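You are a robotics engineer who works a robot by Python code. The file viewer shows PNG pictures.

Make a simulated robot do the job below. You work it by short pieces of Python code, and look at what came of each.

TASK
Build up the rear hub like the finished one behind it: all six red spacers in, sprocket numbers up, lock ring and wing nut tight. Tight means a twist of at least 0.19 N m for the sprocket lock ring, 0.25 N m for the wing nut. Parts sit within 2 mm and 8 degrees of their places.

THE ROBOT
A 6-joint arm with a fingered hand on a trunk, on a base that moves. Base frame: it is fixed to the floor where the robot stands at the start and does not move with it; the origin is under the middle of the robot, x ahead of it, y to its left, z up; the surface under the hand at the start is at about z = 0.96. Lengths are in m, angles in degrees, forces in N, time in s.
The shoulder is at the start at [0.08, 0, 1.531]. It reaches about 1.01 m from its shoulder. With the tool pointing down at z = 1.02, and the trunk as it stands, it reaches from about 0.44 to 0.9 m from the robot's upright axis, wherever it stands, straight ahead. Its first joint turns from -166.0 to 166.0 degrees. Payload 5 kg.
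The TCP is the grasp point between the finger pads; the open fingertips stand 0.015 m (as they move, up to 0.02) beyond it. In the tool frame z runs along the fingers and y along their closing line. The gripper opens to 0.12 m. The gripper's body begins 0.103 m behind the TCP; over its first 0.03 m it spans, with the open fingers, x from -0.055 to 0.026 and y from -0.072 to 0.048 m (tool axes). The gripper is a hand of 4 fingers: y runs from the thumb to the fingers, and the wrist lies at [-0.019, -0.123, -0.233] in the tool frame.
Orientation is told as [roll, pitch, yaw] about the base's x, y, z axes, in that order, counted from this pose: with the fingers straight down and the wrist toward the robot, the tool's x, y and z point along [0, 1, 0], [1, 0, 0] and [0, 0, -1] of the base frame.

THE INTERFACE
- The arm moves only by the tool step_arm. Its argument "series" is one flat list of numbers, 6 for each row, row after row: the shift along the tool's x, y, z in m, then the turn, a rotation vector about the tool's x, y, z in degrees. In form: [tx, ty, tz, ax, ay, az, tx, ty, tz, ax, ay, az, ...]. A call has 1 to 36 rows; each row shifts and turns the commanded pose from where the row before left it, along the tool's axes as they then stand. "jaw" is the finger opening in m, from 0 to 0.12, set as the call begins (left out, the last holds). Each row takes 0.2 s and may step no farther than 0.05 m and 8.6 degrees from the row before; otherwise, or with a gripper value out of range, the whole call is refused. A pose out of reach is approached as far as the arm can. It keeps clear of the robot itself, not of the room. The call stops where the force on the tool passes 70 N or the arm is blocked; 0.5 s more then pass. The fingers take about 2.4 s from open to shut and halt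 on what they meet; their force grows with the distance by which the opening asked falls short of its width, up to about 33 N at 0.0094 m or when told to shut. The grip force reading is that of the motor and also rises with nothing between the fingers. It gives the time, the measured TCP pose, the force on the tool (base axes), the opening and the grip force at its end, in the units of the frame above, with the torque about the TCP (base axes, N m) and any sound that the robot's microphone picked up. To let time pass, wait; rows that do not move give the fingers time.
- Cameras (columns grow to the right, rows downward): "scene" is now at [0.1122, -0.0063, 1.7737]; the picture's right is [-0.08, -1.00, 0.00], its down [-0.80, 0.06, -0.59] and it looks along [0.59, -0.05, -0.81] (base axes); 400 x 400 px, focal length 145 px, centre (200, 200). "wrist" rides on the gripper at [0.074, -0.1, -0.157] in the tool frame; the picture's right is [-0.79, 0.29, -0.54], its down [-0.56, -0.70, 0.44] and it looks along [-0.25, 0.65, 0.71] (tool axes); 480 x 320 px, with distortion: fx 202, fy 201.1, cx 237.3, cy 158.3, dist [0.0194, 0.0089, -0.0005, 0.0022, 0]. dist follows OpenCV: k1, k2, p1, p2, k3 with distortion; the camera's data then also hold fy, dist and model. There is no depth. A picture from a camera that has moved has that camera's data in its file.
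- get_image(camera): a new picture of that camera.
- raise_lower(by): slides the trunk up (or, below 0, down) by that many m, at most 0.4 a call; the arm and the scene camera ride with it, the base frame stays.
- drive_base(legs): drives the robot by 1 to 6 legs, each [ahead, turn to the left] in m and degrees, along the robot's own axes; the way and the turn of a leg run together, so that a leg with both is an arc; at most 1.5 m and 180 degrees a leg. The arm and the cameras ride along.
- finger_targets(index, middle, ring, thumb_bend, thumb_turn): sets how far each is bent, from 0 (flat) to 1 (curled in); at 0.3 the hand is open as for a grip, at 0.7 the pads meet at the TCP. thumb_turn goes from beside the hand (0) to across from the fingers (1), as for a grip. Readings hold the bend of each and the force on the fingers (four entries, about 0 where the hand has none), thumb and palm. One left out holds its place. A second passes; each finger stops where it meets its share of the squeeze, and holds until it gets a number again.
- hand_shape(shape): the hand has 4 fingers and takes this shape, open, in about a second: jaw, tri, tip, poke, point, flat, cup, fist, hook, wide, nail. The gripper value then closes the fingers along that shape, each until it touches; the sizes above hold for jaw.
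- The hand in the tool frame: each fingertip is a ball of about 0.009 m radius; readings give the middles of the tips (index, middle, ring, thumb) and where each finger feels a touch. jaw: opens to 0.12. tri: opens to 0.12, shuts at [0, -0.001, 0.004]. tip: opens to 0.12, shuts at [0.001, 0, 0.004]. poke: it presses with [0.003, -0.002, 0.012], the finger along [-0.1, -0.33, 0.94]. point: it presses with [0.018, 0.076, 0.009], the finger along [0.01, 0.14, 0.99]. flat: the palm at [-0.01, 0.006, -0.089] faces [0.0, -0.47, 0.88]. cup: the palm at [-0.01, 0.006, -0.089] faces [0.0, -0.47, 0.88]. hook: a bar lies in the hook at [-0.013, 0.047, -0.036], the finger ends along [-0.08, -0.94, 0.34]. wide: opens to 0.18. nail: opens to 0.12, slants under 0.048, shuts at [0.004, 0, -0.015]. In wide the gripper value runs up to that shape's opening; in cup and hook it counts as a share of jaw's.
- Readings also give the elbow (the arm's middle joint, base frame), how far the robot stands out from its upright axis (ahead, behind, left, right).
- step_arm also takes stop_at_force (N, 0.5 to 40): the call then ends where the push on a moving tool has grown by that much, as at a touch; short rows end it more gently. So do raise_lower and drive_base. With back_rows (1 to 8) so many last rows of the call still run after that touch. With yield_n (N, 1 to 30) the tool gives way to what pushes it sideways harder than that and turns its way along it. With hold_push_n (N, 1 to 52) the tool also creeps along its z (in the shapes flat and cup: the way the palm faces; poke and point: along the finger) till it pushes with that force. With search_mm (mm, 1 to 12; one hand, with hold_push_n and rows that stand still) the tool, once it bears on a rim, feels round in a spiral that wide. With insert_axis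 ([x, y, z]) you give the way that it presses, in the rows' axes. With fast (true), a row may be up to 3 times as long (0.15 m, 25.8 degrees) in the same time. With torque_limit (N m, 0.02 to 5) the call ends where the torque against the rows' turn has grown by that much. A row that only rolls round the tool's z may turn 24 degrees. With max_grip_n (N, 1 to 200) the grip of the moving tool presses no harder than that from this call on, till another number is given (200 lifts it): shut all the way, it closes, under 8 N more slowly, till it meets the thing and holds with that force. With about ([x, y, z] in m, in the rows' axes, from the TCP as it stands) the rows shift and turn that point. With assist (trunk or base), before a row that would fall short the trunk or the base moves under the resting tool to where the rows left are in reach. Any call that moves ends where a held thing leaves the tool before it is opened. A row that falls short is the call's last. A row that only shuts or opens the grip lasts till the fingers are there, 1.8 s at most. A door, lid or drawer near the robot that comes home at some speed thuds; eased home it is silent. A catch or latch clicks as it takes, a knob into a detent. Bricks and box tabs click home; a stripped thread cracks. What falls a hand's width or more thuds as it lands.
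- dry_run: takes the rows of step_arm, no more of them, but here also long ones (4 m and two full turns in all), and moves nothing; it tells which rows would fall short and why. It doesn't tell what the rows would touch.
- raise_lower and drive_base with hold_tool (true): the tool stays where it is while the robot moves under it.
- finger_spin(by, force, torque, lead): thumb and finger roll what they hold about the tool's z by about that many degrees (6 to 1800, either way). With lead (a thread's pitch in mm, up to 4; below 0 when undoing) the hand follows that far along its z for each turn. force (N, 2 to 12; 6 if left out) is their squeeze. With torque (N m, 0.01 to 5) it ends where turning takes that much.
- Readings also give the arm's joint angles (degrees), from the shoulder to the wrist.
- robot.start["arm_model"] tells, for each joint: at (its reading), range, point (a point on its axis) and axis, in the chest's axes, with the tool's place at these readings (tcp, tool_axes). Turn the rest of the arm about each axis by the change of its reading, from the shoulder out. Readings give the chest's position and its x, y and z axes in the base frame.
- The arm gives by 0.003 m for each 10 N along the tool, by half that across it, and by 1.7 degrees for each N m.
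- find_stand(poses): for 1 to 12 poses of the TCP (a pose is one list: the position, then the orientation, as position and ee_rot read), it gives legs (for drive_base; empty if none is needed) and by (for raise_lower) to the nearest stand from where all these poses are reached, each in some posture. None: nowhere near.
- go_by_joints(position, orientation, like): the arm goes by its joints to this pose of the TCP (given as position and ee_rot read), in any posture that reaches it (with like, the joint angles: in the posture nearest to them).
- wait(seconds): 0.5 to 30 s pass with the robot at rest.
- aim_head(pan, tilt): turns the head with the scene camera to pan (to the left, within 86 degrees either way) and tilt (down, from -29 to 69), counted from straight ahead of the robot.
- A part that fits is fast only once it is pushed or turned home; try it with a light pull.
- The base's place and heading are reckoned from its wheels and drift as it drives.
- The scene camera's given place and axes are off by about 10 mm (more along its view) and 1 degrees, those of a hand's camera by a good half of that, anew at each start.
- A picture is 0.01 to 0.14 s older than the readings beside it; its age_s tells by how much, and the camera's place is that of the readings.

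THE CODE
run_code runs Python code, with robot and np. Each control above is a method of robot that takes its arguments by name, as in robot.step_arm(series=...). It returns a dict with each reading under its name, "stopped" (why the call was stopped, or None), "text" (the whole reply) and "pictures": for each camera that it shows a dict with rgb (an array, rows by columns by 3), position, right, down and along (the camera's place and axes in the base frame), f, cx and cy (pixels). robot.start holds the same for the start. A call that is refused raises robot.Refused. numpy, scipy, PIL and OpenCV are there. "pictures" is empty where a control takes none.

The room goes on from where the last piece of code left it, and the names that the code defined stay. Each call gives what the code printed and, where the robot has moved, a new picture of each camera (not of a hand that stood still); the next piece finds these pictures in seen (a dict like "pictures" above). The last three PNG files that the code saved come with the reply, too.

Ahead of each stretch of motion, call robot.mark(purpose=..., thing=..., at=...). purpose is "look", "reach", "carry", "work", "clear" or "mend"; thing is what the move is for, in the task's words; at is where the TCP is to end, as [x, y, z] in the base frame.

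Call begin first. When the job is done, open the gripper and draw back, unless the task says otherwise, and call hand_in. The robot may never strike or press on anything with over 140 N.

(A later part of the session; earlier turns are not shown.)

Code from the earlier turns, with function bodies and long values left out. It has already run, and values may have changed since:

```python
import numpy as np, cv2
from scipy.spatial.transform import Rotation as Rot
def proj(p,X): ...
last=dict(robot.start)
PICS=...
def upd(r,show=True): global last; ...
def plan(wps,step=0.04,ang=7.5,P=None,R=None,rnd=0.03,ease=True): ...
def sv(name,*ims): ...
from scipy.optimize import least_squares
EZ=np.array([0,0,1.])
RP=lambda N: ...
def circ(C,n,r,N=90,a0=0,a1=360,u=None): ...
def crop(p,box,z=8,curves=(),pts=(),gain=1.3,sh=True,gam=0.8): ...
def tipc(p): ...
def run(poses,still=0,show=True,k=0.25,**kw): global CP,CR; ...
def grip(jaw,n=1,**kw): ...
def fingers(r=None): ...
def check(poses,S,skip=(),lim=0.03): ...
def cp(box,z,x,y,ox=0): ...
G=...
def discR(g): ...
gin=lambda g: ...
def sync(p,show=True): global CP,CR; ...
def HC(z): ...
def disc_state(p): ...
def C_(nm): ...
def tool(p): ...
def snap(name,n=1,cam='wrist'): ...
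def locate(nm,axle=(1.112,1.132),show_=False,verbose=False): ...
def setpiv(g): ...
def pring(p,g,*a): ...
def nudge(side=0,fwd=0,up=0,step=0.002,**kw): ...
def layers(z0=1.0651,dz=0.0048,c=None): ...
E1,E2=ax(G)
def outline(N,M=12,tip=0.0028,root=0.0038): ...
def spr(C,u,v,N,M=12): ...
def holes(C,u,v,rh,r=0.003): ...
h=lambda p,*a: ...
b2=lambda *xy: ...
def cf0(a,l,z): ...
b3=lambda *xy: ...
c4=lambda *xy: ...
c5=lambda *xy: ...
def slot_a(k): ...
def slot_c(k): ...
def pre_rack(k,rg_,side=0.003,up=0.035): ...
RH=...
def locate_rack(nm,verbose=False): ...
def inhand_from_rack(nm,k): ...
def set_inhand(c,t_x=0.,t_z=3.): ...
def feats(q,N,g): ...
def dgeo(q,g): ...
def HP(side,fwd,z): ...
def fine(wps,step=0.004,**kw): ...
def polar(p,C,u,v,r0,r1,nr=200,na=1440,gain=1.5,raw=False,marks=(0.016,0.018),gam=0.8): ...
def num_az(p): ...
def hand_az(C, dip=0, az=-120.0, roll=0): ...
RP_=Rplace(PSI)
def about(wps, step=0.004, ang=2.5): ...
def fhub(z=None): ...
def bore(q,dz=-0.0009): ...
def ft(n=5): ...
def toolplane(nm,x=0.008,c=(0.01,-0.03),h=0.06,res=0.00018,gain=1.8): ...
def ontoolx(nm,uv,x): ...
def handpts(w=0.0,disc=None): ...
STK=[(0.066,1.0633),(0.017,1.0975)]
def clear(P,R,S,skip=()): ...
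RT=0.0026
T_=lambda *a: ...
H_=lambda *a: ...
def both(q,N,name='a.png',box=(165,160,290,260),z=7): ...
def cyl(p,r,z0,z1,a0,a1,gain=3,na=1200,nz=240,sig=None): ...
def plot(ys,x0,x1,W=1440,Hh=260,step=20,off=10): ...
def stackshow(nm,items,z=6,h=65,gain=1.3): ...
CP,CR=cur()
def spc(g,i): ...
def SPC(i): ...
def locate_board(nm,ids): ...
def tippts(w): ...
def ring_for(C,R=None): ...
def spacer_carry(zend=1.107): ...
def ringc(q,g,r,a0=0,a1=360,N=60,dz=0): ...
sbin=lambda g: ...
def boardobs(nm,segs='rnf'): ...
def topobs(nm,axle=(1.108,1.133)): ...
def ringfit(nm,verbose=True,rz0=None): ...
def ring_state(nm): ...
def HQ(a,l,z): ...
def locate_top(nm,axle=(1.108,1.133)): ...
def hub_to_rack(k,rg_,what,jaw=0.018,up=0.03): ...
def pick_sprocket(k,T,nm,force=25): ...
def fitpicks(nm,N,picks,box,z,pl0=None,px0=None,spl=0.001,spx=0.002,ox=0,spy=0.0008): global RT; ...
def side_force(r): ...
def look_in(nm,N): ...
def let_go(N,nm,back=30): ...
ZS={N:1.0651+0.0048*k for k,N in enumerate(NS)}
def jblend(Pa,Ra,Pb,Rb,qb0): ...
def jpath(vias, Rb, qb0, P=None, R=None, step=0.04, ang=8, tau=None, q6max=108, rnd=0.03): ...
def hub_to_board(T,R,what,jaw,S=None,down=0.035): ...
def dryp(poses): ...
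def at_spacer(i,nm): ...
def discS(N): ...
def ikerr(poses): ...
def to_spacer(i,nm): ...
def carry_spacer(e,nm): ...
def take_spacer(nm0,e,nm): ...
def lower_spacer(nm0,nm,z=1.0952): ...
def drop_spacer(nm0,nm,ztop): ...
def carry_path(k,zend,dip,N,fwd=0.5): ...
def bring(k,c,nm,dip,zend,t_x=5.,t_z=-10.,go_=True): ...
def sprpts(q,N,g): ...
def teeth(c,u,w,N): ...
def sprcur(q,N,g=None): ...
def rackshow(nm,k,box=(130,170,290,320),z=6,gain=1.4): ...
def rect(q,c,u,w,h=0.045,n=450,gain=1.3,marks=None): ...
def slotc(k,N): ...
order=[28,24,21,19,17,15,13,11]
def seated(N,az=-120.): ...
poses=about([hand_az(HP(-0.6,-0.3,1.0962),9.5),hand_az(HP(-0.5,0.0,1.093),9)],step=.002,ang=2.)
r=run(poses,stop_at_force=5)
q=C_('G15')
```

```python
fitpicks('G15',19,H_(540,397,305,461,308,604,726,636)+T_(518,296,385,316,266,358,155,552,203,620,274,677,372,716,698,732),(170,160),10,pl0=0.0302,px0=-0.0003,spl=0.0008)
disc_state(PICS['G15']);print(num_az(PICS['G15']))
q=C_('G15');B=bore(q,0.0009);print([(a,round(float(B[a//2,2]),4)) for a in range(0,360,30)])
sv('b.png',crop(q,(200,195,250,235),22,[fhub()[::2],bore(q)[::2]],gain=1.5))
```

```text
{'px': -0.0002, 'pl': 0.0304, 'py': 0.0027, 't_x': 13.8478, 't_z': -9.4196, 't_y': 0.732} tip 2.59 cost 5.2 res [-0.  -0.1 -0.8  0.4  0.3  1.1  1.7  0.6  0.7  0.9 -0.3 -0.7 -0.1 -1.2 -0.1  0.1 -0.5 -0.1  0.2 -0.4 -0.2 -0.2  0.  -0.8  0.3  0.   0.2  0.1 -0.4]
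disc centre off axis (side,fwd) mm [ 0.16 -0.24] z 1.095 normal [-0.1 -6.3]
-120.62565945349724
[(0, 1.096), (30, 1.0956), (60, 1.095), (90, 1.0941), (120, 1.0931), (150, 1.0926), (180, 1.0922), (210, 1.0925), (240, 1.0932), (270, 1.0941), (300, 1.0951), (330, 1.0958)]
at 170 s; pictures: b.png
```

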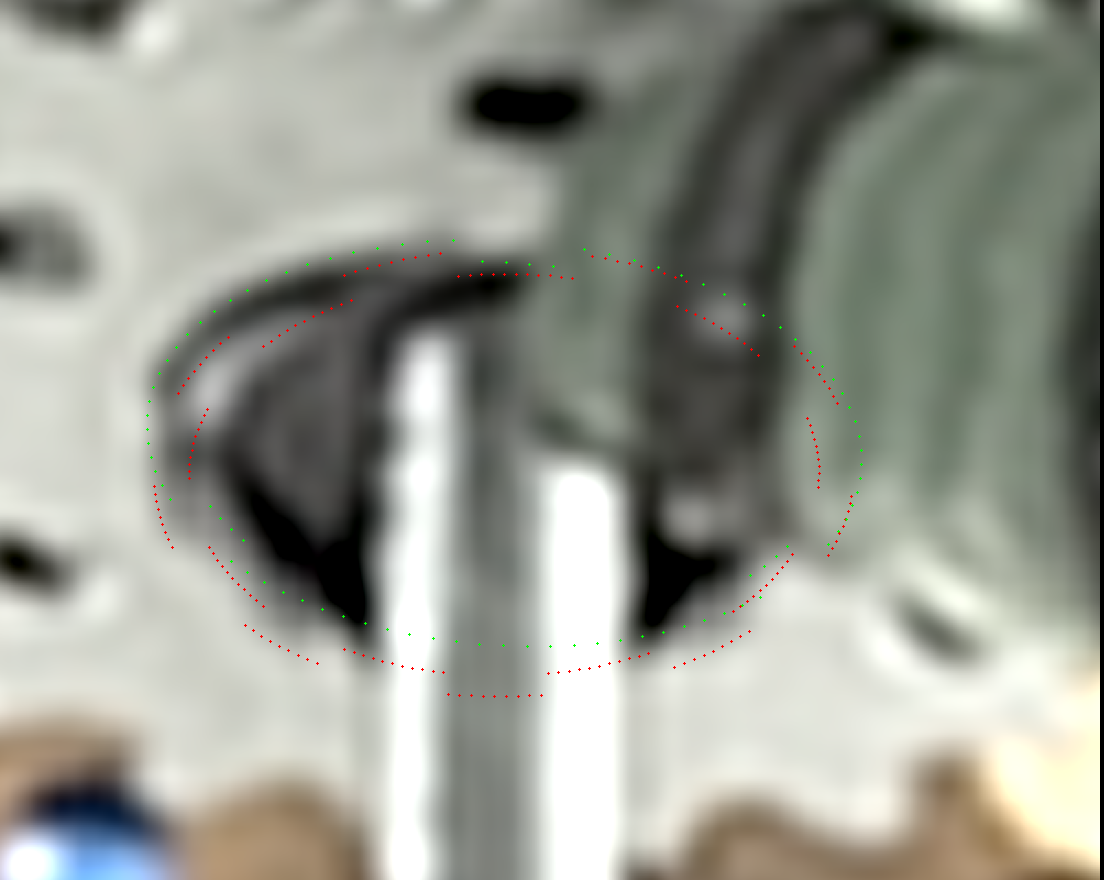

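```python
sync(PICS['G15'])
let_go(19,'G16')
q=C_('G16');c_=proj(q,HC(1.08));sv('a.png',crop(q,(c_[0]-60,c_[1]-55,c_[0]+60,c_[1]+55),8,seated(19)+seated(21)[:1],gain=1.3))
```

```text
cam-pose minus cmd [-0.11 -0.07  0.51] [0.24 0.12 0.04]
t 172.3 cf [0.6211 0.0472 1.1042] rpy [-24.6, 67.6, -164.4] err mm [ 0.6 -2.3  0.4] [-0.1  0.2 -0.1] F [0.0, 0.3, 0.0] T [0.0, 0.01, -0.01] w 0.0122 g 0.0 stop: None
G16 pose corr [ 0.82 -1.28 -0.63] [-0.11 -0.04  0.01]
at 172 s; pictures: scene, wrist, a.png
```

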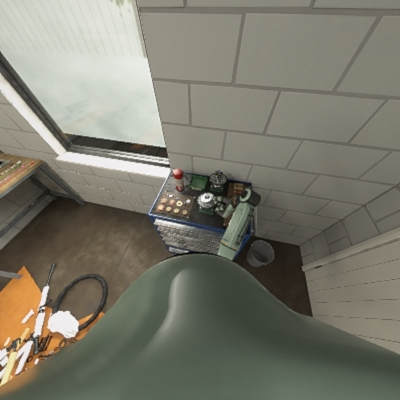

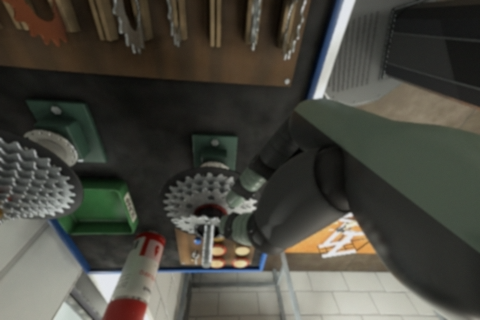

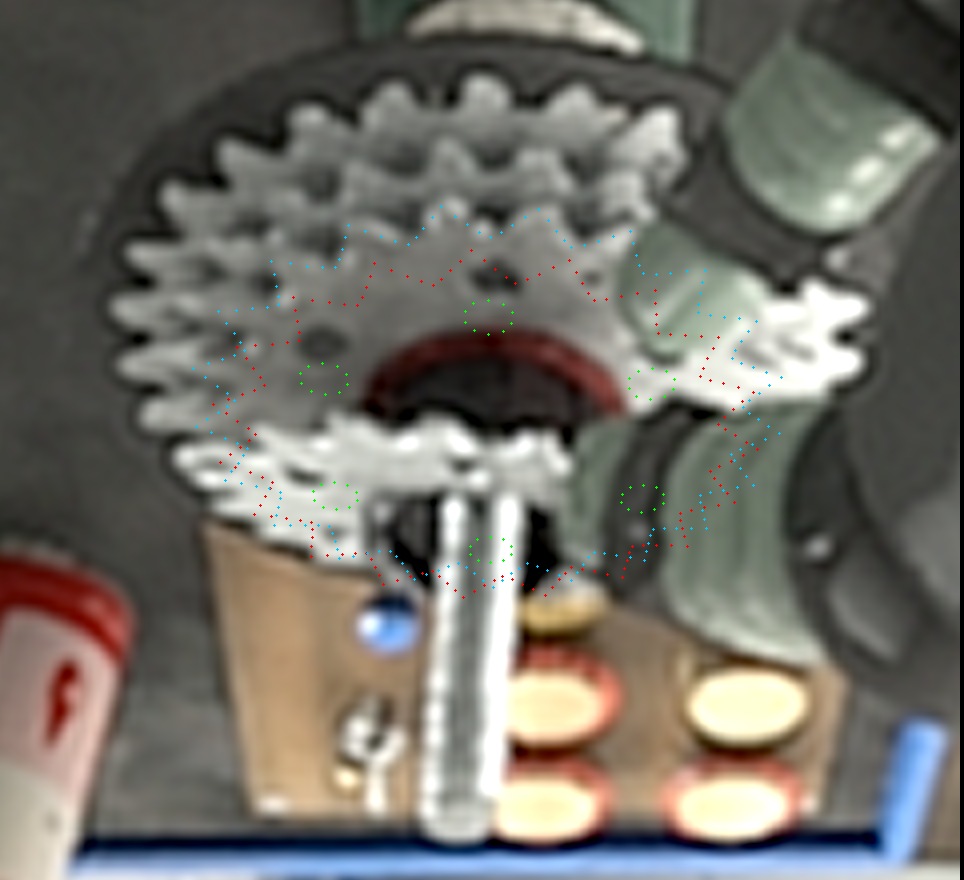

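```python
fingers()
q=C_('G16');sv('a.png',crop(q,(165,180,255,250),13,[],gain=0.9));sv('b.png',crop(q,(165,180,255,250),13,[fhub()[::3],circ(HC(1.0777),EZ,.0215,50)]+tipc(PICS['G16']),gain=1.2))
```

```text
shape: fingers
   bend: [0.7, 1.0, 1.0, 0.61, 1.0]
   finger forces: [0.1, 0.0, 0.0, 0.1, 0.0, 0.0]
   fingertips: [[0.004, 0.001, 0.0033], [-0.0116, -0.0022, -0.0694], [-0.0334, -0.0053, -0.0775], [-0.0012, -0.0249, 0.0037]]
   joint angles: [33.8, 16.9, 0.0, 100.5, 36.2, -110.6, 125.5]
at 172 s; pictures: a.png, b.png
```

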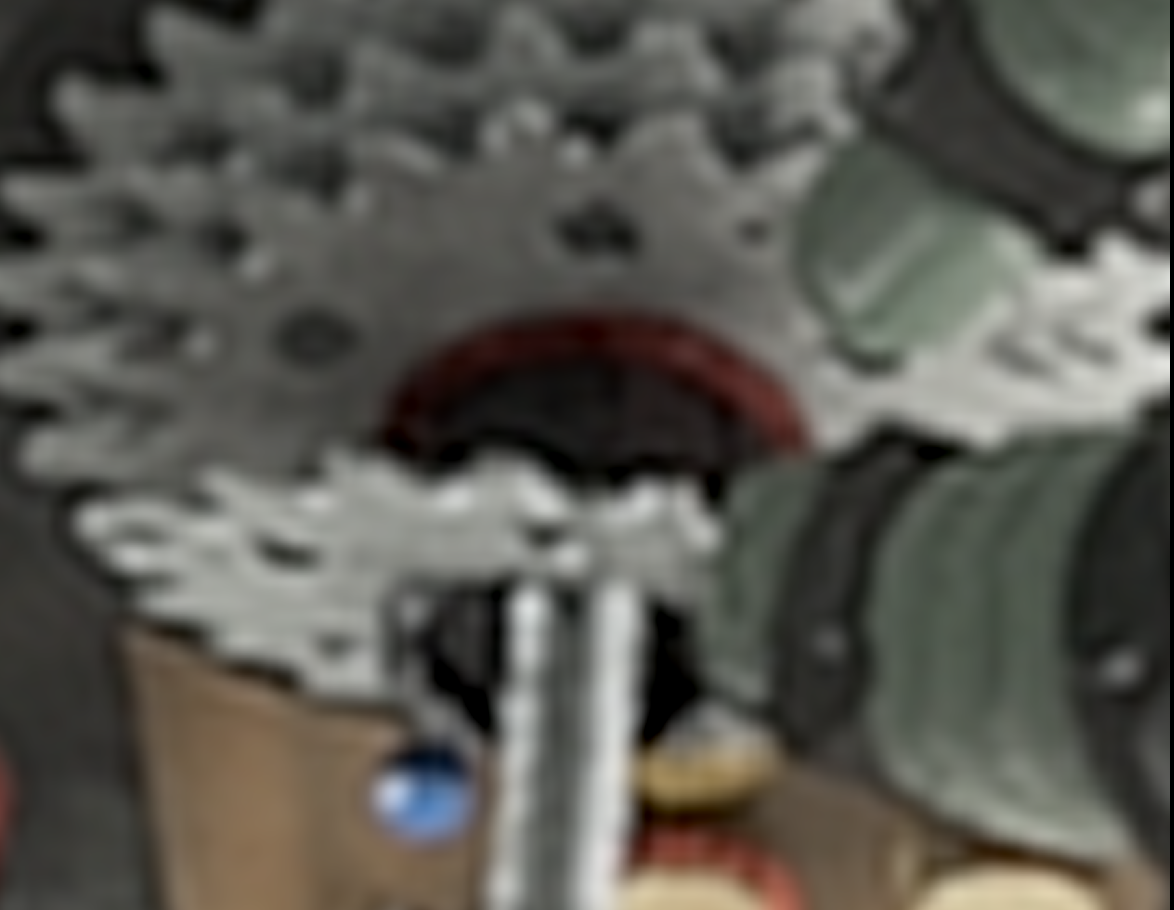

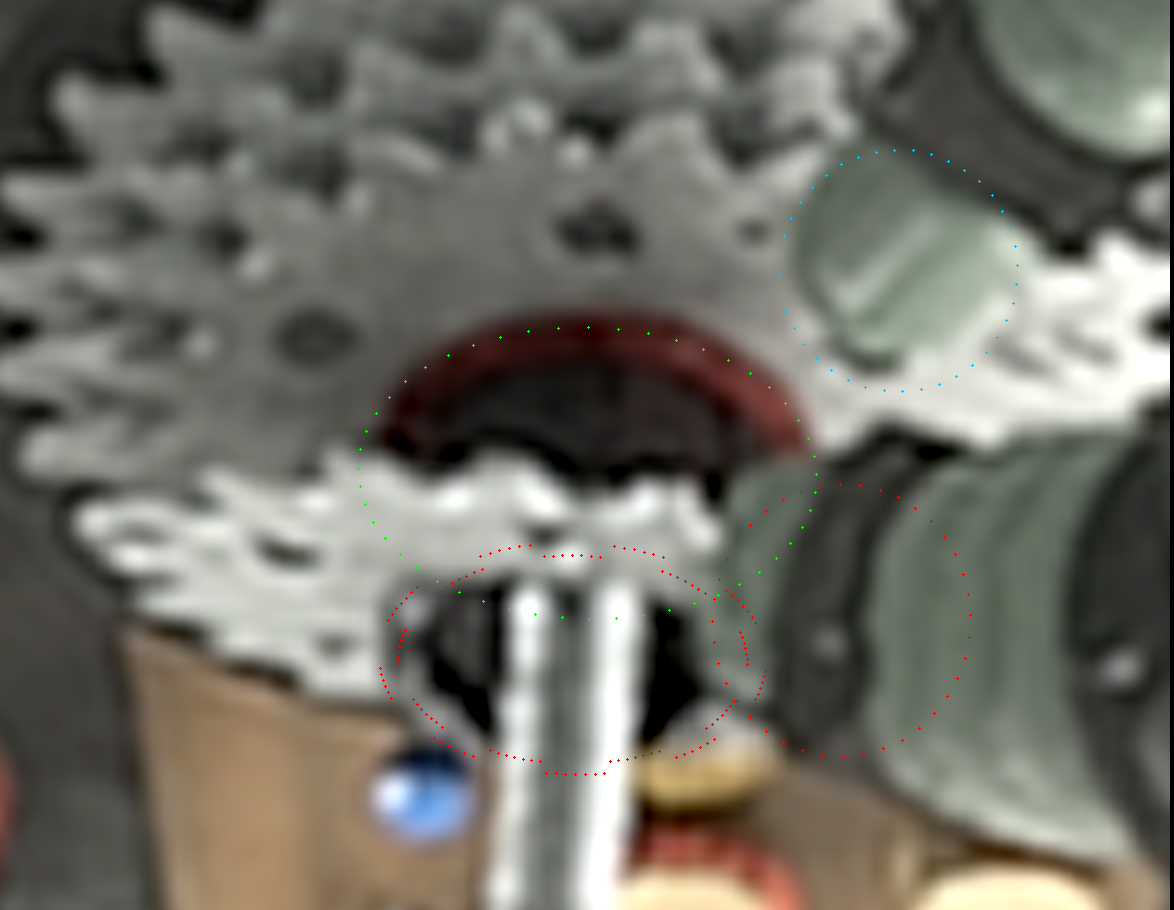

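```python
def dfree(x):
    # x: side,fwd (mm), z, tilt toward side, dip (deg), azimuth
    c=HP(x[0],x[1],x[2]/1000);Rt=Rot.from_rotvec(np.radians(-x[4])*RP_[:,0]+np.radians(x[3])*RP_[:,2]).as_matrix()
    a=np.radians(x[5]);u=Rt@(E1*np.cos(a)+E2*np.sin(a));up=Rt@EZ;return c,u,np.cross(up,u),up
def fitfree(nm,N,picks,box,z,x0,sp=(1.,1.,5,10,10,4)):
    q=C_(nm);P={k:np.array([cp(box,z,x,y) for kk,x,y in picks if kk==k]).reshape(-1,2) for k in'ht'};x0=np.array(x0,float)
    def res(x):
        c,u,w,up=dfree(x);f=lambda r,A:c+r*(np.cos(A)[:,None]*u+np.sin(A)[:,None]*w);e=[]
        for k,X in(('h',f(RH.get(N,.02),np.radians(np.arange(30,360,60)))+up*.0008),('t',f(RP(N)+RT,np.radians(-90+(np.arange(N)+.5)*360/N)))):
            F_=proj(q,X)
            for uv in P[k]:
                d=F_-uv;e+=list(d[np.argmin((d**2).sum(1))]/0.55)
        e=np.array(e);e=np.sign(e)*np.sqrt(2*(np.sqrt(1+e*e)-1));return np.r_[e,(x-x0)/sp]
    o=least_squares(res,x0);print(o.x.round(2),'cost',round(o.cost,1),o.fun.round(1));return o.x
def freecur(x,N):
    c,u,w,up=dfree(x);a=np.arange(0,360.,4);r=np.where(abs((a-30+60)%120-60)<=9,0.0158,0.0175)
    B=c+r[:,None]*(np.cos(np.radians(a))[:,None]*u+np.sin(np.radians(a))[:,None]*w)
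    return [teeth(c+up*.0009,u,w,N),B+up*.0009]+([holes(c+up*.0009,u,w,RH[N],0.0035)] if N in RH else []),B-up*.0009
print(dfree([0,0,1097,0,20,-120])[1]@EZ,dfree([0,0,1097,10,0,-120])[2]@EZ)
pk2=H_(545,538,286,550,335,645)+T_(510,458,340,455,207,472,140,605,205,650,295,690)
for d in(15,22,30):
    x=fitfree('G16',19,pk2,(165,180),13,[0,0,1095,0,d,-120])
x=fitfree('G16',19,pk2,(165,180),13,[0,0,1095,0,22,-120])
cur_,B=freecur(x,19);print([(a,round(float(B[a//4,2]),4)) for a in range(0,360,20)])
sv('a.png',crop(C_('G16'),(165,180,255,250),13,cur_,gain=0.9))
```

```text
0.34202014332566866 -0.17364817766693033
[   0.13    0.07 1093.93   -3.51   19.13 -118.72] cost 3.9 [ 0.5 -0.8 -0.6  0.9 -0.7  1.2 -0.4  0.2  0.2 -0.   0.6 -0.  -0.6 -0.7  0.1 -0.4  1.4 -0.1  0.1  0.1 -0.2 -0.4  0.4  0.3]
[   0.13    0.06 1093.95   -3.48   19.15 -118.72] cost 3.9 [ 0.5 -0.8 -0.6  0.9 -0.7  1.2 -0.4  0.2  0.2  0.   0.6 -0.  -0.6 -0.7  0.1 -0.4  1.4 -0.1  0.1  0.1 -0.2 -0.3 -0.3  0.3]
[   0.14    0.06 1093.97   -3.45   19.18 -118.73] cost 4.4 [ 0.5 -0.7 -0.6  0.9 -0.7  1.2 -0.4  0.2  0.2  0.   0.6 -0.  -0.6 -0.8  0.1 -0.4  1.4 -0.1  0.1  0.1 -0.2 -0.3 -1.1  0.3]
[   0.13    0.06 1093.95   -3.48   19.15 -118.72] cost 3.9 [ 0.5 -0.8 -0.6  0.9 -0.7  1.2 -0.4  0.2  0.2  0.   0.6 -0.  -0.6 -0.7  0.1 -0.4  1.4 -0.1  0.1  0.1 -0.2 -0.3 -0.3  0.3]
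[(0, 1.0989), (20, 1.0988), (40, 1.0981), (60, 1.0968), (80, 1.095), (100, 1.093), (120, 1.091), (140, 1.0893), (160, 1.088), (180, 1.0873), (200, 1.0874), (220, 1.0881), (240, 1.0894), (260, 1.0912), (280, 1.0932), (300, 1.0952), (320, 1.0969), (340, 1.0982)]
at 172 s; pictures: a.png
```

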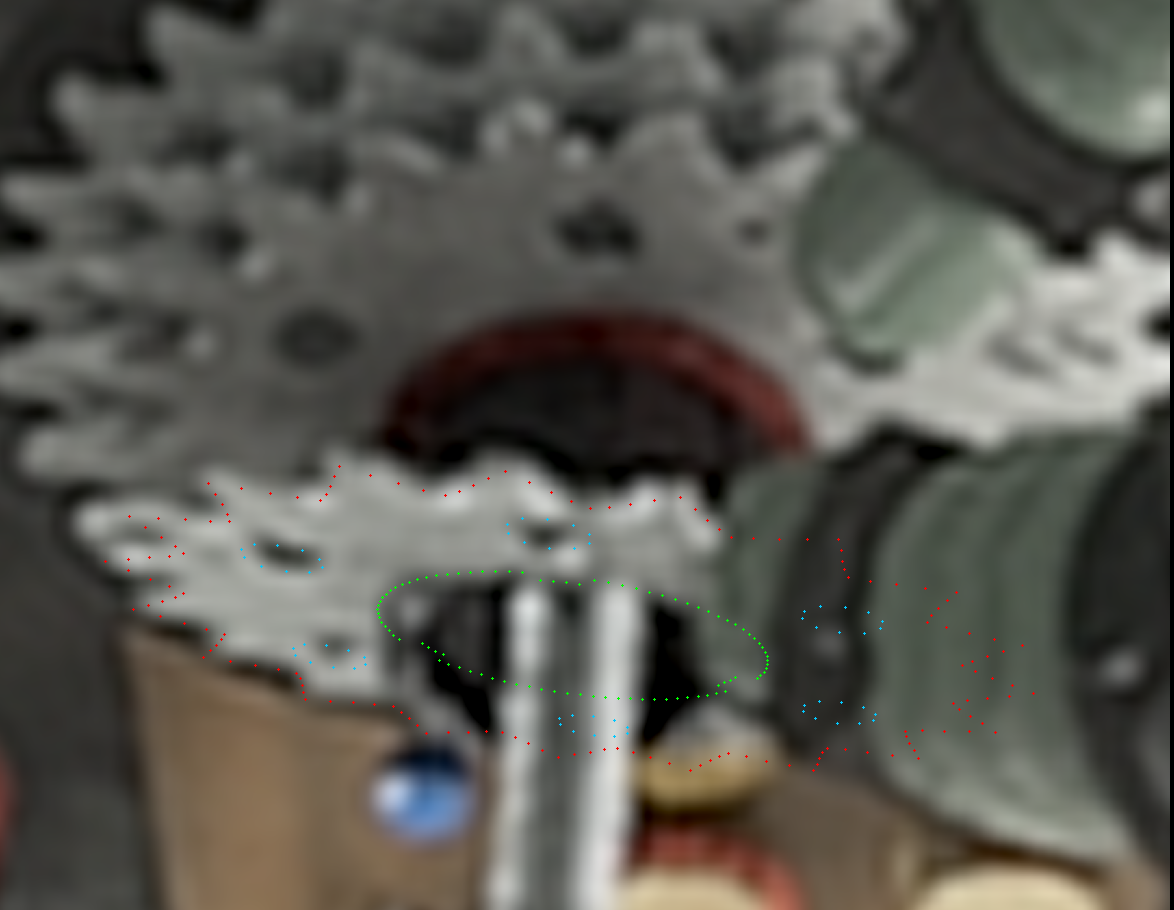

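```python
sync(PICS['G16'])
robot.mark(purpose='mend',thing='19 tooth sprocket',at=list(CP+RP_[:,2]*0.028))
r=upd(robot.finger_targets(index=1.0));fingers()
def thumb_for(X,R=None):
    R=CR if R is None else R
    t=np.array(last['fingertips'][3])+[0,0.0035,0]
    return np.array(X)+EZ*0.007-R@t,R
wp=[thumb_for(HP(3,-45,1.1135)),thumb_for(HP(3,-29,1.112)),thumb_for(HP(3,-29,1.1075))]
print([((p-CP)*1000).round(1) for p,_ in wp])
S=tippts(0)[16:];S[:4,1]-=np.array([.016,.012,.008,.004])
poses=plan(wp,0.01,P=CP,R=CR,rnd=0.003);check(poses+[thumb_for(HP(3,-35,1.098))],S,lim=.02)
snap('G17',4);sv('a.png',crop(C_('G17'),(165,140,305,260),7,tipc(PICS['G17']),gain=1.2))
```

```text
cam-pose minus cmd [-0.58 -1.37 -0.45] [-0.07  0.06 -0.11]
t 173.6 P [0.606, -0.1448, 1.1042] rpy [-24.6, 67.6, -164.4] F [0.2, -0.3, -0.5] T [0.02, -0.05, -0.01] w 0.019 g 0.0 stop: None
   shape: fingers
   bend: [0.7, 1.0, 1.0, 0.63, 1.0]
   finger forces: [0.0, 0.0, 0.1, 0.0, 0.0, 0.0]
   fingertips: [[0.0088, 0.0072, 0.0052], [-0.0116, -0.0022, -0.0694], [-0.0334, -0.0053, -0.0775], [-0.0012, -0.0249, 0.0037]]
   joint angles: [33.8, 16.9, 0.0, 100.4, 36.2, -110.6, 125.5]
[array([ 5.7,  5.5, -1.6]), array([17.6, 16.3, -3.1]), array([17.6, 16.3, -7.6])]
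rows 5 near: {'hub': (0.01, 4), 'stack': (0.01, 4)} ik err 0.0 q end [  32.   16.    0.   98.   35. -107.  125.] max dq [1. 1. 0. 1. 0. 1. 1.]
at 174 s; pictures: scene, wrist, a.png
```

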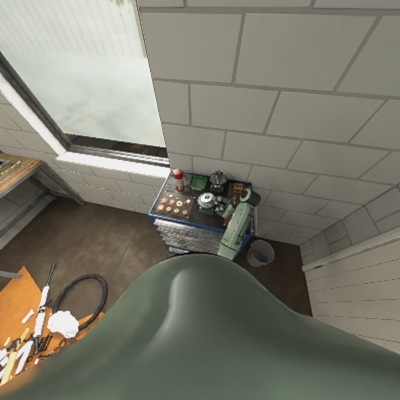

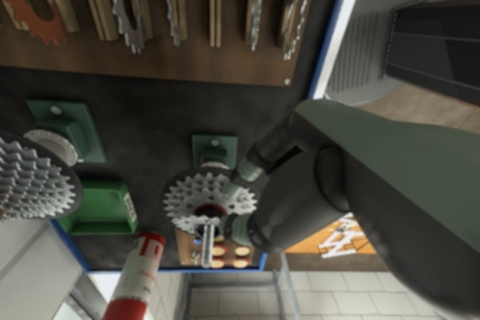

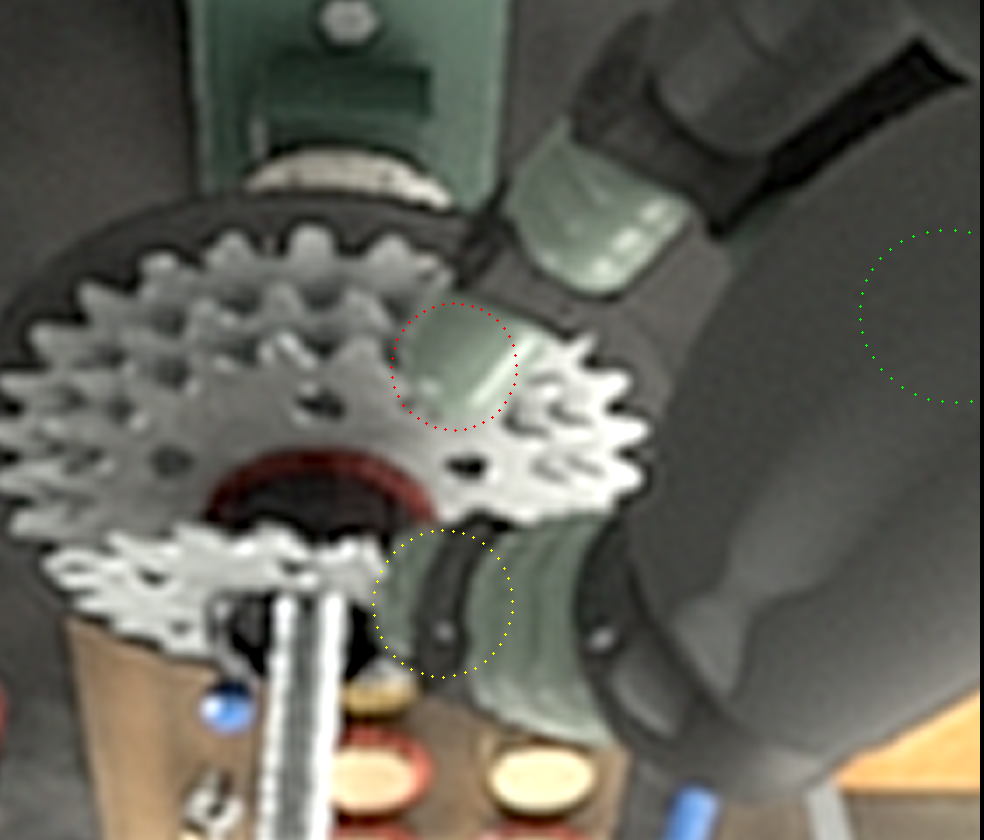

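```python
r=robot.get_image(camera='wrist');print(r['text'])
print(PICS['G17']['rd'].keys())
```

```text
taken
dict_keys(['stopped', 'text', 'clock', 'position', 'ee_rot', 'ft_force', 'ft_torque', 'width', 'gripper_force', 'shape', 'bend', 'finger forces', 'fingertips', 'joint angles', 'elbow', 'trunk travel left (down, up)', 'robot x, y, heading', 'stands out', 'chest position', 'chest axes', 'head pan, tilt', 'pictures', 'arm_model', "joints allow a turn about the tool's z of", 'mean force', 'touch', 'stopped in row 6', 'stopped in row 10', 'stopped in row 7', 'out of reach, approached as far as the arm can'])
at 174 s; pictures: none, as the robot has not moved
```

```python
G.update(px=-0.0005,pl=0.031,py=0.003,t_x=9.,t_z=-10.,t_y=1.);setpiv(G)
Pg,Rg=hand_az(HP(0.1,0.1,1.094),19,az=-119.)
Dg=Rg@discR(G)
pre=Pg-Dg[:,2]*0.021
poses=plan([(pre,Rg)],0.01,4,P=CP,R=CR,ease=False)+plan([(Pg,Rg)],0.008,P=pre,R=Rg)
check(poses,tippts(0.014),lim=.02);print(ikerr(poses))
robot.mark(purpose='mend',thing='19 tooth sprocket',at=list(Pg))
r=run(poses[:3],jaw=0.014);fingers()
r=run(poses[3:],stop_at_force=3);fingers()
snap('G18',8);locate('G18');disc_state(PICS['G18'])
q=C_('G18');sv('a.png',crop(q,(170,160,280,255),10,freecur(x,19)[0]+[sprcur(q,19)[2]],gain=1.0))
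```

```text
rows 6 near: {'hub': (0.003, 5), 'stack': (0.004, 5)} ik err 3.8 q end [  27.   21.    0.   99.   29. -114.  130.] max dq [2. 1. 0. 1. 3. 2. 2.]
(np.float64(3.849213263639918), np.float64(114.99999999999999))
t 174.5 cf [0.6291 0.0615 1.1115] rpy [-18.9, 61.5, -158.8] err mm [ 0.1 -1.2 -2.1] [ 0.5 -1.1 -0.4] F [0.4, -0.2, 0.1] T [-0.02, 0.03, 0.03] w 0.0132 g 0.1 stop: None
   bend: [0.63, 0.93, 0.95, 0.65, 1.0]
   finger forces: [0.0, 0.1, 0.0, 0.1, 0.0, 0.1]
   fingertips: [[0.0023, 0.0169, 0.0048], [-0.0107, -0.0035, -0.0543], [-0.0339, -0.009, -0.0653], [0.0005, -0.017, 0.0034]]
   joint angles: [29.2, 20.1, 0.0, 100.5, 30.0, -114.6, 129.1]
t 175.8 cf [0.6378 0.074  1.106 ] rpy [-19.3, 61.1, -158.7] err mm [ 0.4 -2.5 -2.1] [ 0.5 -0.6  0.1] F [0.3, 0.8, -0.5] T [0.02, 0.06, 0.04] w 0.0131 g 0.1 stop: None
   bend: [0.63, 0.93, 0.95, 0.65, 1.0]
   finger forces: [0.0, 0.0, 0.0, 0.1, 0.1, 0.1]
   fingertips: [[0.0023, 0.0169, 0.0048], [-0.0107, -0.0035, -0.0543], [-0.0339, -0.009, -0.0653], [0.0005, -0.017, 0.0034]]
   joint angles: [27.5, 20.9, 0.0, 98.4, 29.5, -113.4, 129.6]
G18 pose corr [ 0.4  -1.38 -0.92] [-0.07 -0.11  0.04]
disc centre off axis (side,fwd) mm [ 0.08 -0.23] z 1.0929 normal [  0.1 -17.8]
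at 176 s; pictures: scene, wrist, a.png
```

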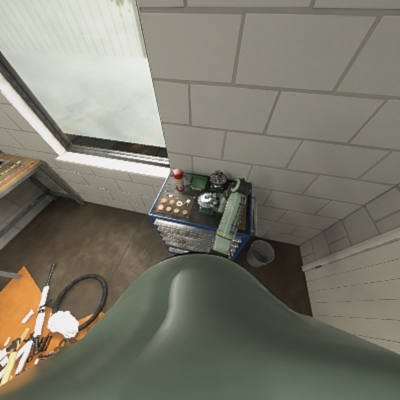

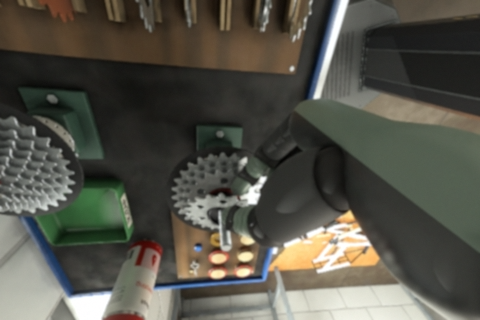

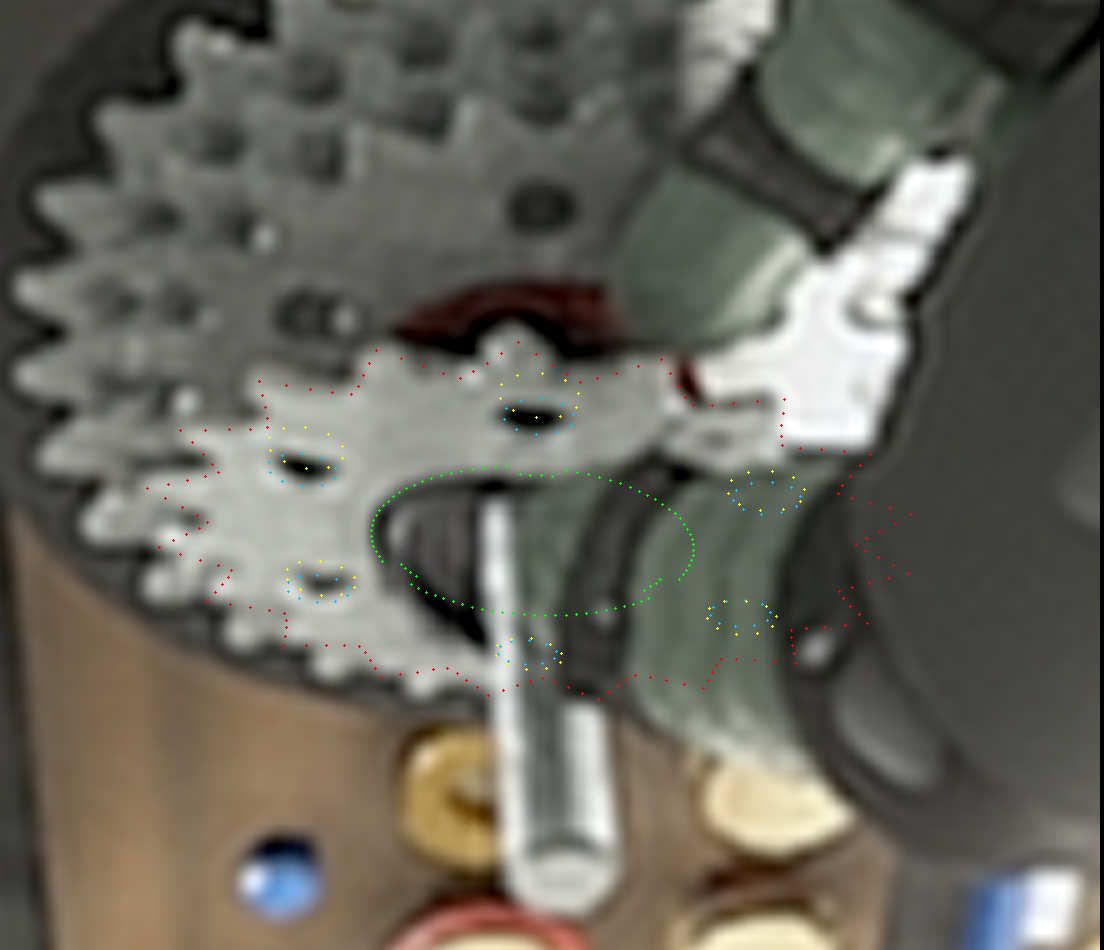

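```python
sync(PICS['G18'])
r=grip(0.0,max_grip_n=14);fingers();side_force(r)
poses=about([hand_az(HP(0,-0.9,1.0952),11),hand_az(HP(0,-0.7,1.0927),9.5)],step=.002,ang=2.)
check(poses,tippts(0),lim=.01)
r=run(poses,stop_at_force=5);side_force(r);fingers()
snap('G19',12);locate('G19');disc_state(PICS['G19']);print(num_az(PICS['G19']))
q=C_('G19');sv('a.png',crop(q,(170,160,280,255),10,sprcur(q,19),gain=1.1))
```

```text
cam-pose minus cmd [-0.44  0.21 -1.06] [ 0.43 -0.52  0.2 ]
t 176.9 cf [0.6378 0.0745 1.1056] rpy [-19.2, 61.2, -158.7] err mm [ 0.8 -1.7 -0.9] [-0.  -0.1 -0.2] F [0.4, 0.5, -0.3] T [-0.02, -0.01, -0.01] w 0.0 g 14.2 stop: None
   bend: [0.7, 0.94, 0.96, 0.71, 1.0]
   finger forces: [7.4, 0.1, 0.1, 0.0, 7.7, 0.1]
   fingertips: [[0.0021, 0.0055, 0.0051], [-0.0114, -0.004, -0.0584], [-0.0329, -0.0077, -0.0669], [0.0001, -0.0096, 0.0031]]
   touch: [[0.0006, -0.0014, 0.0043], -, -, [0.0016, -0.0024, 0.004]]
   joint angles: [27.5, 20.7, 0.0, 98.6, 29.5, -113.2, 129.7]
force side,fwd,up [-0.06  0.1   0.25]
rows 6 near: {'hub': (0.005, 5), 'stack': (0.001, 5)} ik err 0.0 q end [  31.   17.    0.   99.   37. -107.  128.] max dq [1. 1. 0. 0. 2. 1. 0.]
t 178.4 cf [0.6345 0.0735 1.1019] rpy [-28.1, 69.0, -168.1] err mm [-0.4 -0.7  0.3] [ 0.  -0.  -0.3] F [0.7, -0.1, 0.6] T [-0.02, -0.01, -0.01] w 0.0 g 14.3 stop: None
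force side,fwd,up [0.54 0.45 0.6 ]
   bend: [0.7, 1.0, 1.0, 0.7, 1.0]
   finger forces: [11.7, 0.1, 0.0, 0.0, 12.1, 0.0]
   fingertips: [[0.0029, 0.0052, 0.0041], [-0.0104, -0.003, -0.0691], [-0.0332, -0.0065, -0.0784], [0.0002, -0.0088, 0.0031]]
   touch: [[0.001, -0.0004, 0.0039], -, -, [0.002, -0.0023, 0.0039]]
   joint angles: [30.9, 17.3, 0.0, 98.5, 37.1, -107.0, 127.6]
G19 pose corr [ 0.78 -0.72 -0.29] [-0.02 -0.1   0.01]
disc centre off axis (side,fwd) mm [-0.44 -0.33] z 1.0929 normal [-0.2 -9.4]
-120.23696785662703
at 178 s; pictures: scene, wrist, a.png
```

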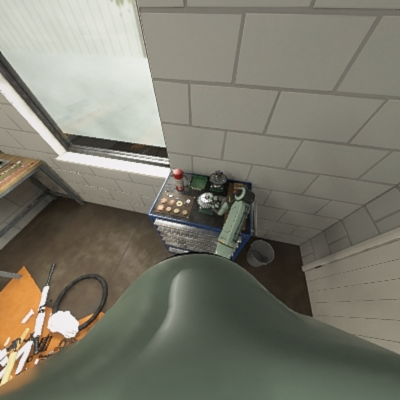

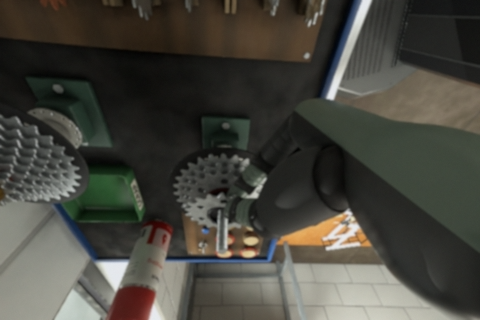

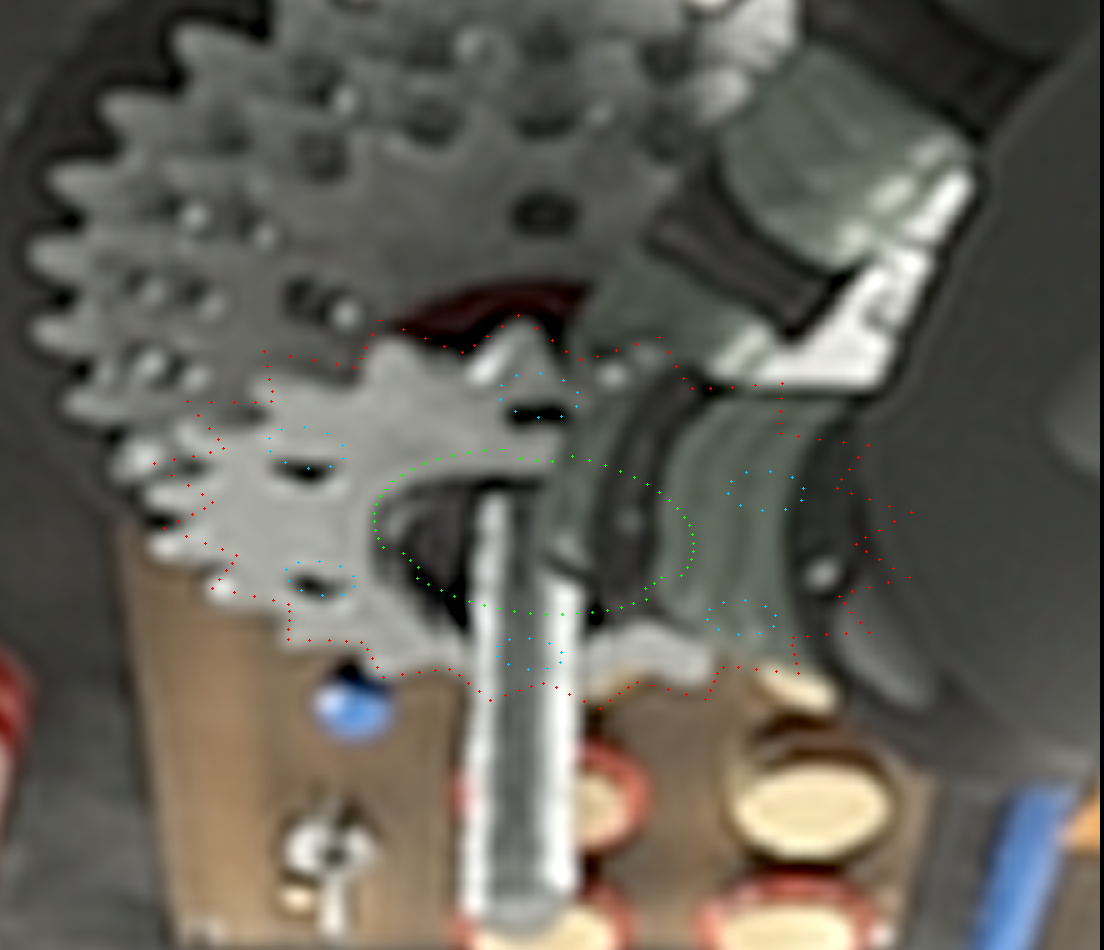

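```python
pk3=H_(537,414,305,470,312,586)+T_(520,318,378,338,264,380,148,494,153,548,210,595,280,640,382,678,702,686)
x=fitfree('G19',19,pk3,(170,160),10,[0,0,1094,0,11,-120])
cur_,B=freecur(x,19);print([(a,round(float(B[a//4,2]),4)) for a in range(0,360,20)])
sv('a.png',crop(C_('G19'),(170,160,280,255),10,cur_,gain=1.0))
fitpicks('G19',19,pk3,(170,160),10,pl0=0.031,px0=-0.0003,spl=0.0012,spy=0.0015);disc_state(PICS['G19'])
```

```text
[  -0.34   -0.11 1094.     -3.6     9.37 -120.52] cost 6.1 [ 0.4 -0.3 -0.6  0.1  0.6  1.1 -0.1  1.6  0.1  0.2 -0.6 -1.1 -0.1 -1.4  0.8 -0.5 -0.7  0.9  0.5  0.8 -0.5 -0.3 -0.1 -0.6 -0.3 -0.1  0.  -0.4 -0.2 -0.1]
[(0, 1.096), (20, 1.0962), (40, 1.096), (60, 1.0955), (80, 1.0947), (100, 1.0937), (120, 1.0927), (140, 1.0917), (160, 1.0908), (180, 1.0903), (200, 1.0901), (220, 1.0902), (240, 1.0907), (260, 1.0915), (280, 1.0925), (300, 1.0936), (320, 1.0946), (340, 1.0954)]
{'px': -0.0005, 'pl': 0.0312, 'py': 0.0021, 't_x': 9.1123, 't_z': -13.8189, 't_y': 0.1088} tip 2.85 cost 5.5 res [ 0.4 -0.4 -0.6  0.1  0.7  1.1 -0.1  1.5  0.1  0.2 -0.5 -1.  -0.1 -1.3  0.8 -0.4 -0.6  0.8  0.4  0.7 -0.5 -0.4 -0.1 -0.7  0.2 -0.1 -0.3  0.   0.1]
disc centre off axis (side,fwd) mm [-0.47  0.13] z 1.0937 normal [ 3.6 -9.3]
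at 178 s; pictures: a.png
```

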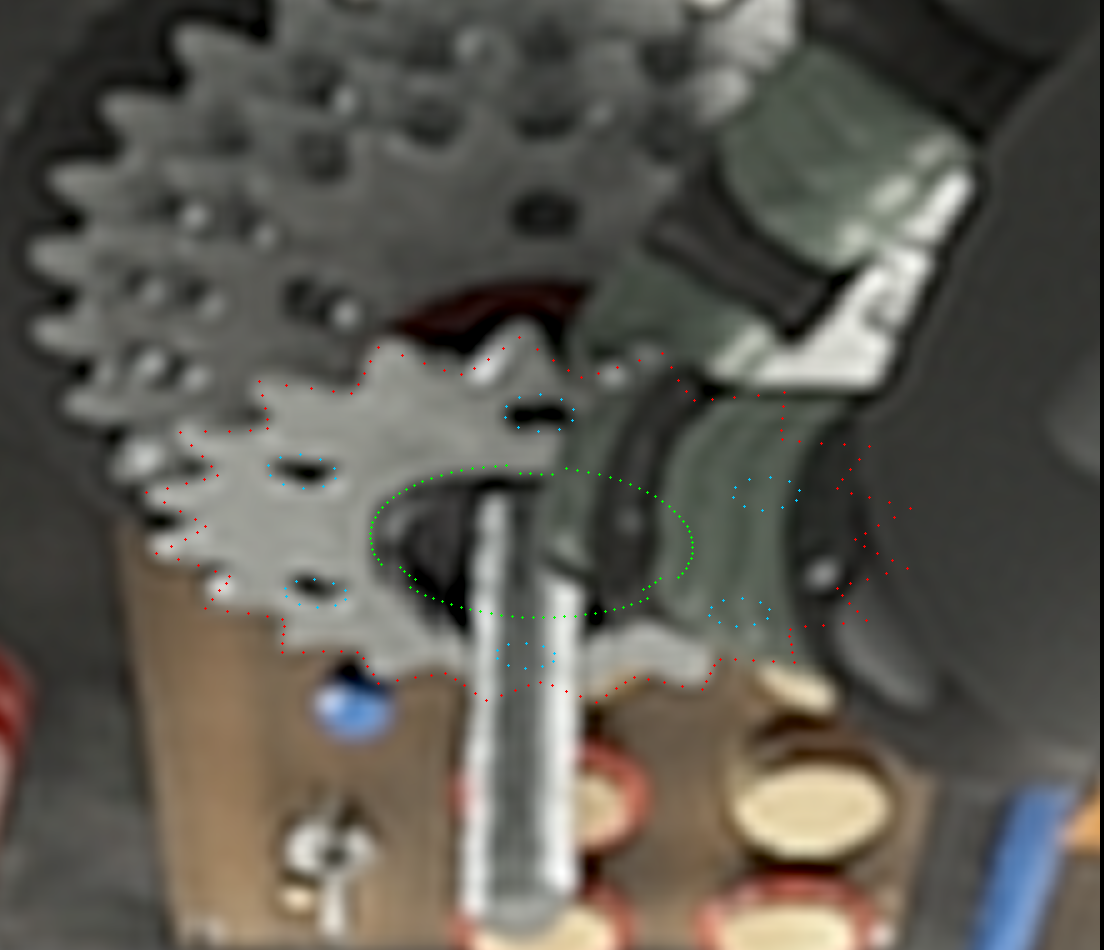

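```python
def let_go(N,nm,back=30,di=0.02):
    robot.mark(purpose='clear',thing='%d tooth sprocket'%N,at=list(CP-RP_[:,2]*back/1000))
    r=upd(robot.finger_targets(index=last['bend'][0]-di,thumb_bend=0.62));fingers()
    r=nudge(0,-back,0,step=0.012,stop_at_force=6)
    snap(nm,8);locate(nm,axle=(1.108,1.13))
    q=C_(nm);c_=proj(q,HC(1.08));sv('a.png',crop(q,(c_[0]-60,c_[1]-55,c_[0]+60,c_[1]+55),8,seated(N)+seated(order[order.index(N)-1])[:1],gain=1.3))
sync(PICS['G19'])
let_go(19,'G20')
```

```text
cam-pose minus cmd [-0.02  0.84  0.09] [ 0.01 -0.09 -0.14]
t 179.3 P [0.6266, -0.1241, 1.1018] rpy [-27.9, 68.9, -167.9] F [0.0, -0.1, -0.6] T [-0.01, -0.03, 0.0] w 0.0182 g 0.2 stop: None
   shape: fingers
   bend: [0.67, 1.0, 1.0, 0.61, 1.0]
   finger forces: [0.2, 0.1, 0.0, 0.1, 0.1, 0.1]
   fingertips: [[0.0039, 0.0111, 0.0063], [-0.0104, -0.003, -0.0691], [-0.0332, -0.0047, -0.0781], [-0.0017, -0.0216, 0.004]]
   joint angles: [30.9, 17.3, 0.0, 98.5, 37.1, -107.0, 127.6]
t 180.9 cf [0.6206 0.0469 1.1034] rpy [-27.9, 69.0, -167.9] err mm [ 0.5 -2.3  1.7] [-0.   0.1 -0.1] F [-0.1, -0.2, 1.0] T [0.0, 0.0, 0.0] w 0.0207 g 0.1 stop: None
G20 pose corr [ 1.37 -0.6  -0.89] [-0.05 -0.06 -0.01]
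at 181 s; pictures: scene, wrist, a.png
```

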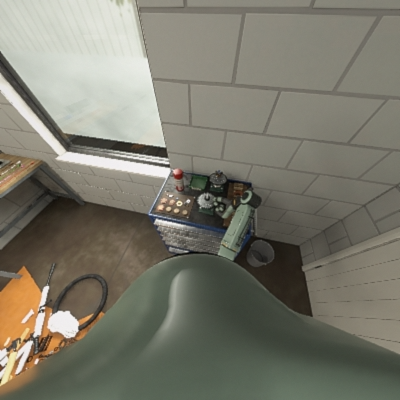

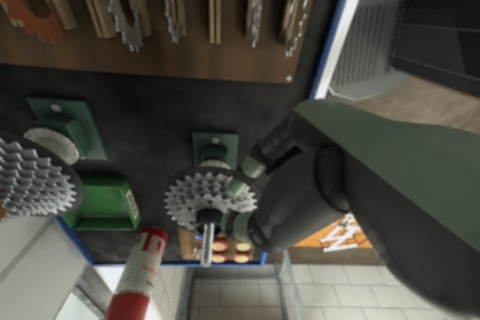

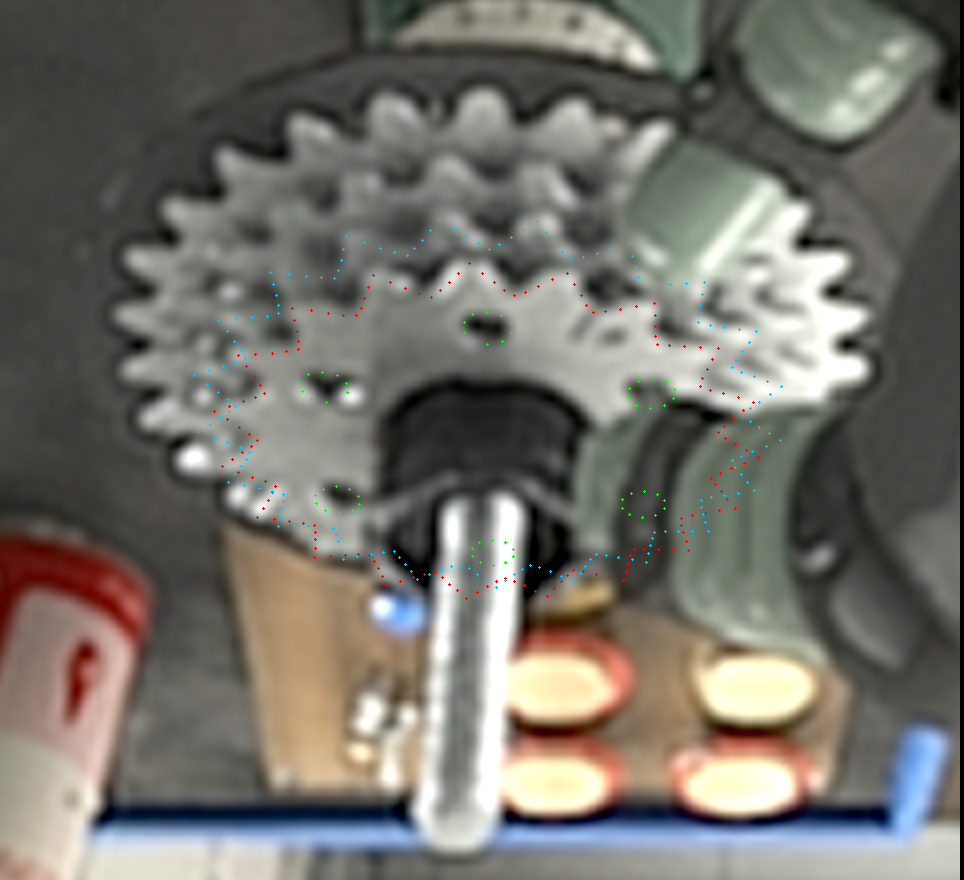

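```python
def setstk(N,spacer):
    i=order.index(N);STK[:]=[(0.066,1.0633)]+[(RP(n)+.0028,ZS[n]) for n in order[:i+1]]+([(0.0215,ZS[N]+.003)] if spacer else [])+[(0.017,1.0975)]
setstk(19,False)
sync(PICS['G20'])
e=to_spacer(3,'H1')
```

```text
cam-pose minus cmd [-0.57 -0.85  0.8 ] [-0.04 -0.04 -0.04]
rows 17 near: {'stack': (0.009, 0)} ik err 0.0 q end [-31.  36.   0.  60. -37. -97.  89.] max dq [ 6.  6.  0. 13.  7.  6.  4.]
every row is in reach
t 184.8 cf [0.5818 0.4062 1.0334] rpy [0.1, 0.8, -64.1] err mm [ 0.1 -0.1  0.9] [-0.3  0.1 -0.1] F [-0.4, -0.3, 0.4] T [-0.01, -0.02, -0.03] w 0.0523 g 0.2 stop: None
t 187.2 cf [0.5842 0.4114 0.983 ] rpy [-0.2, -0.3, -62.8] err mm [ 1.2 -0.3  0. ] [-0.4  0.   0. ] F [-0.2, -0.2, 1.5] T [-0.06, -0.04, -0.03] w 0.0522 g 0.1 stop: None
   bend: [0.51, 0.93, 0.95, 0.53, 1.0]
   finger forces: [1.9, 0.0, 0.1, 0.0, 0.0, 0.1]
   fingertips: [[-0.0003, 0.0361, 0.0051], [-0.01, -0.0038, -0.055], [-0.0324, -0.0079, -0.0659], [0.0006, -0.0372, 0.0036]]
   touch: [[0.0036, 0.0404, 0.0147], -, -, -]
   joint angles: [-30.7, 37.0, 0.0, 52.7, -37.1, -92.1, 92.9]
H1 pose corr [-0.18  0.7   0.46] [-0.06  0.06 -0.01]
ring in tool [-0.6  2.8  5.2]
at 187 s; pictures: scene, wrist, a.png
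```

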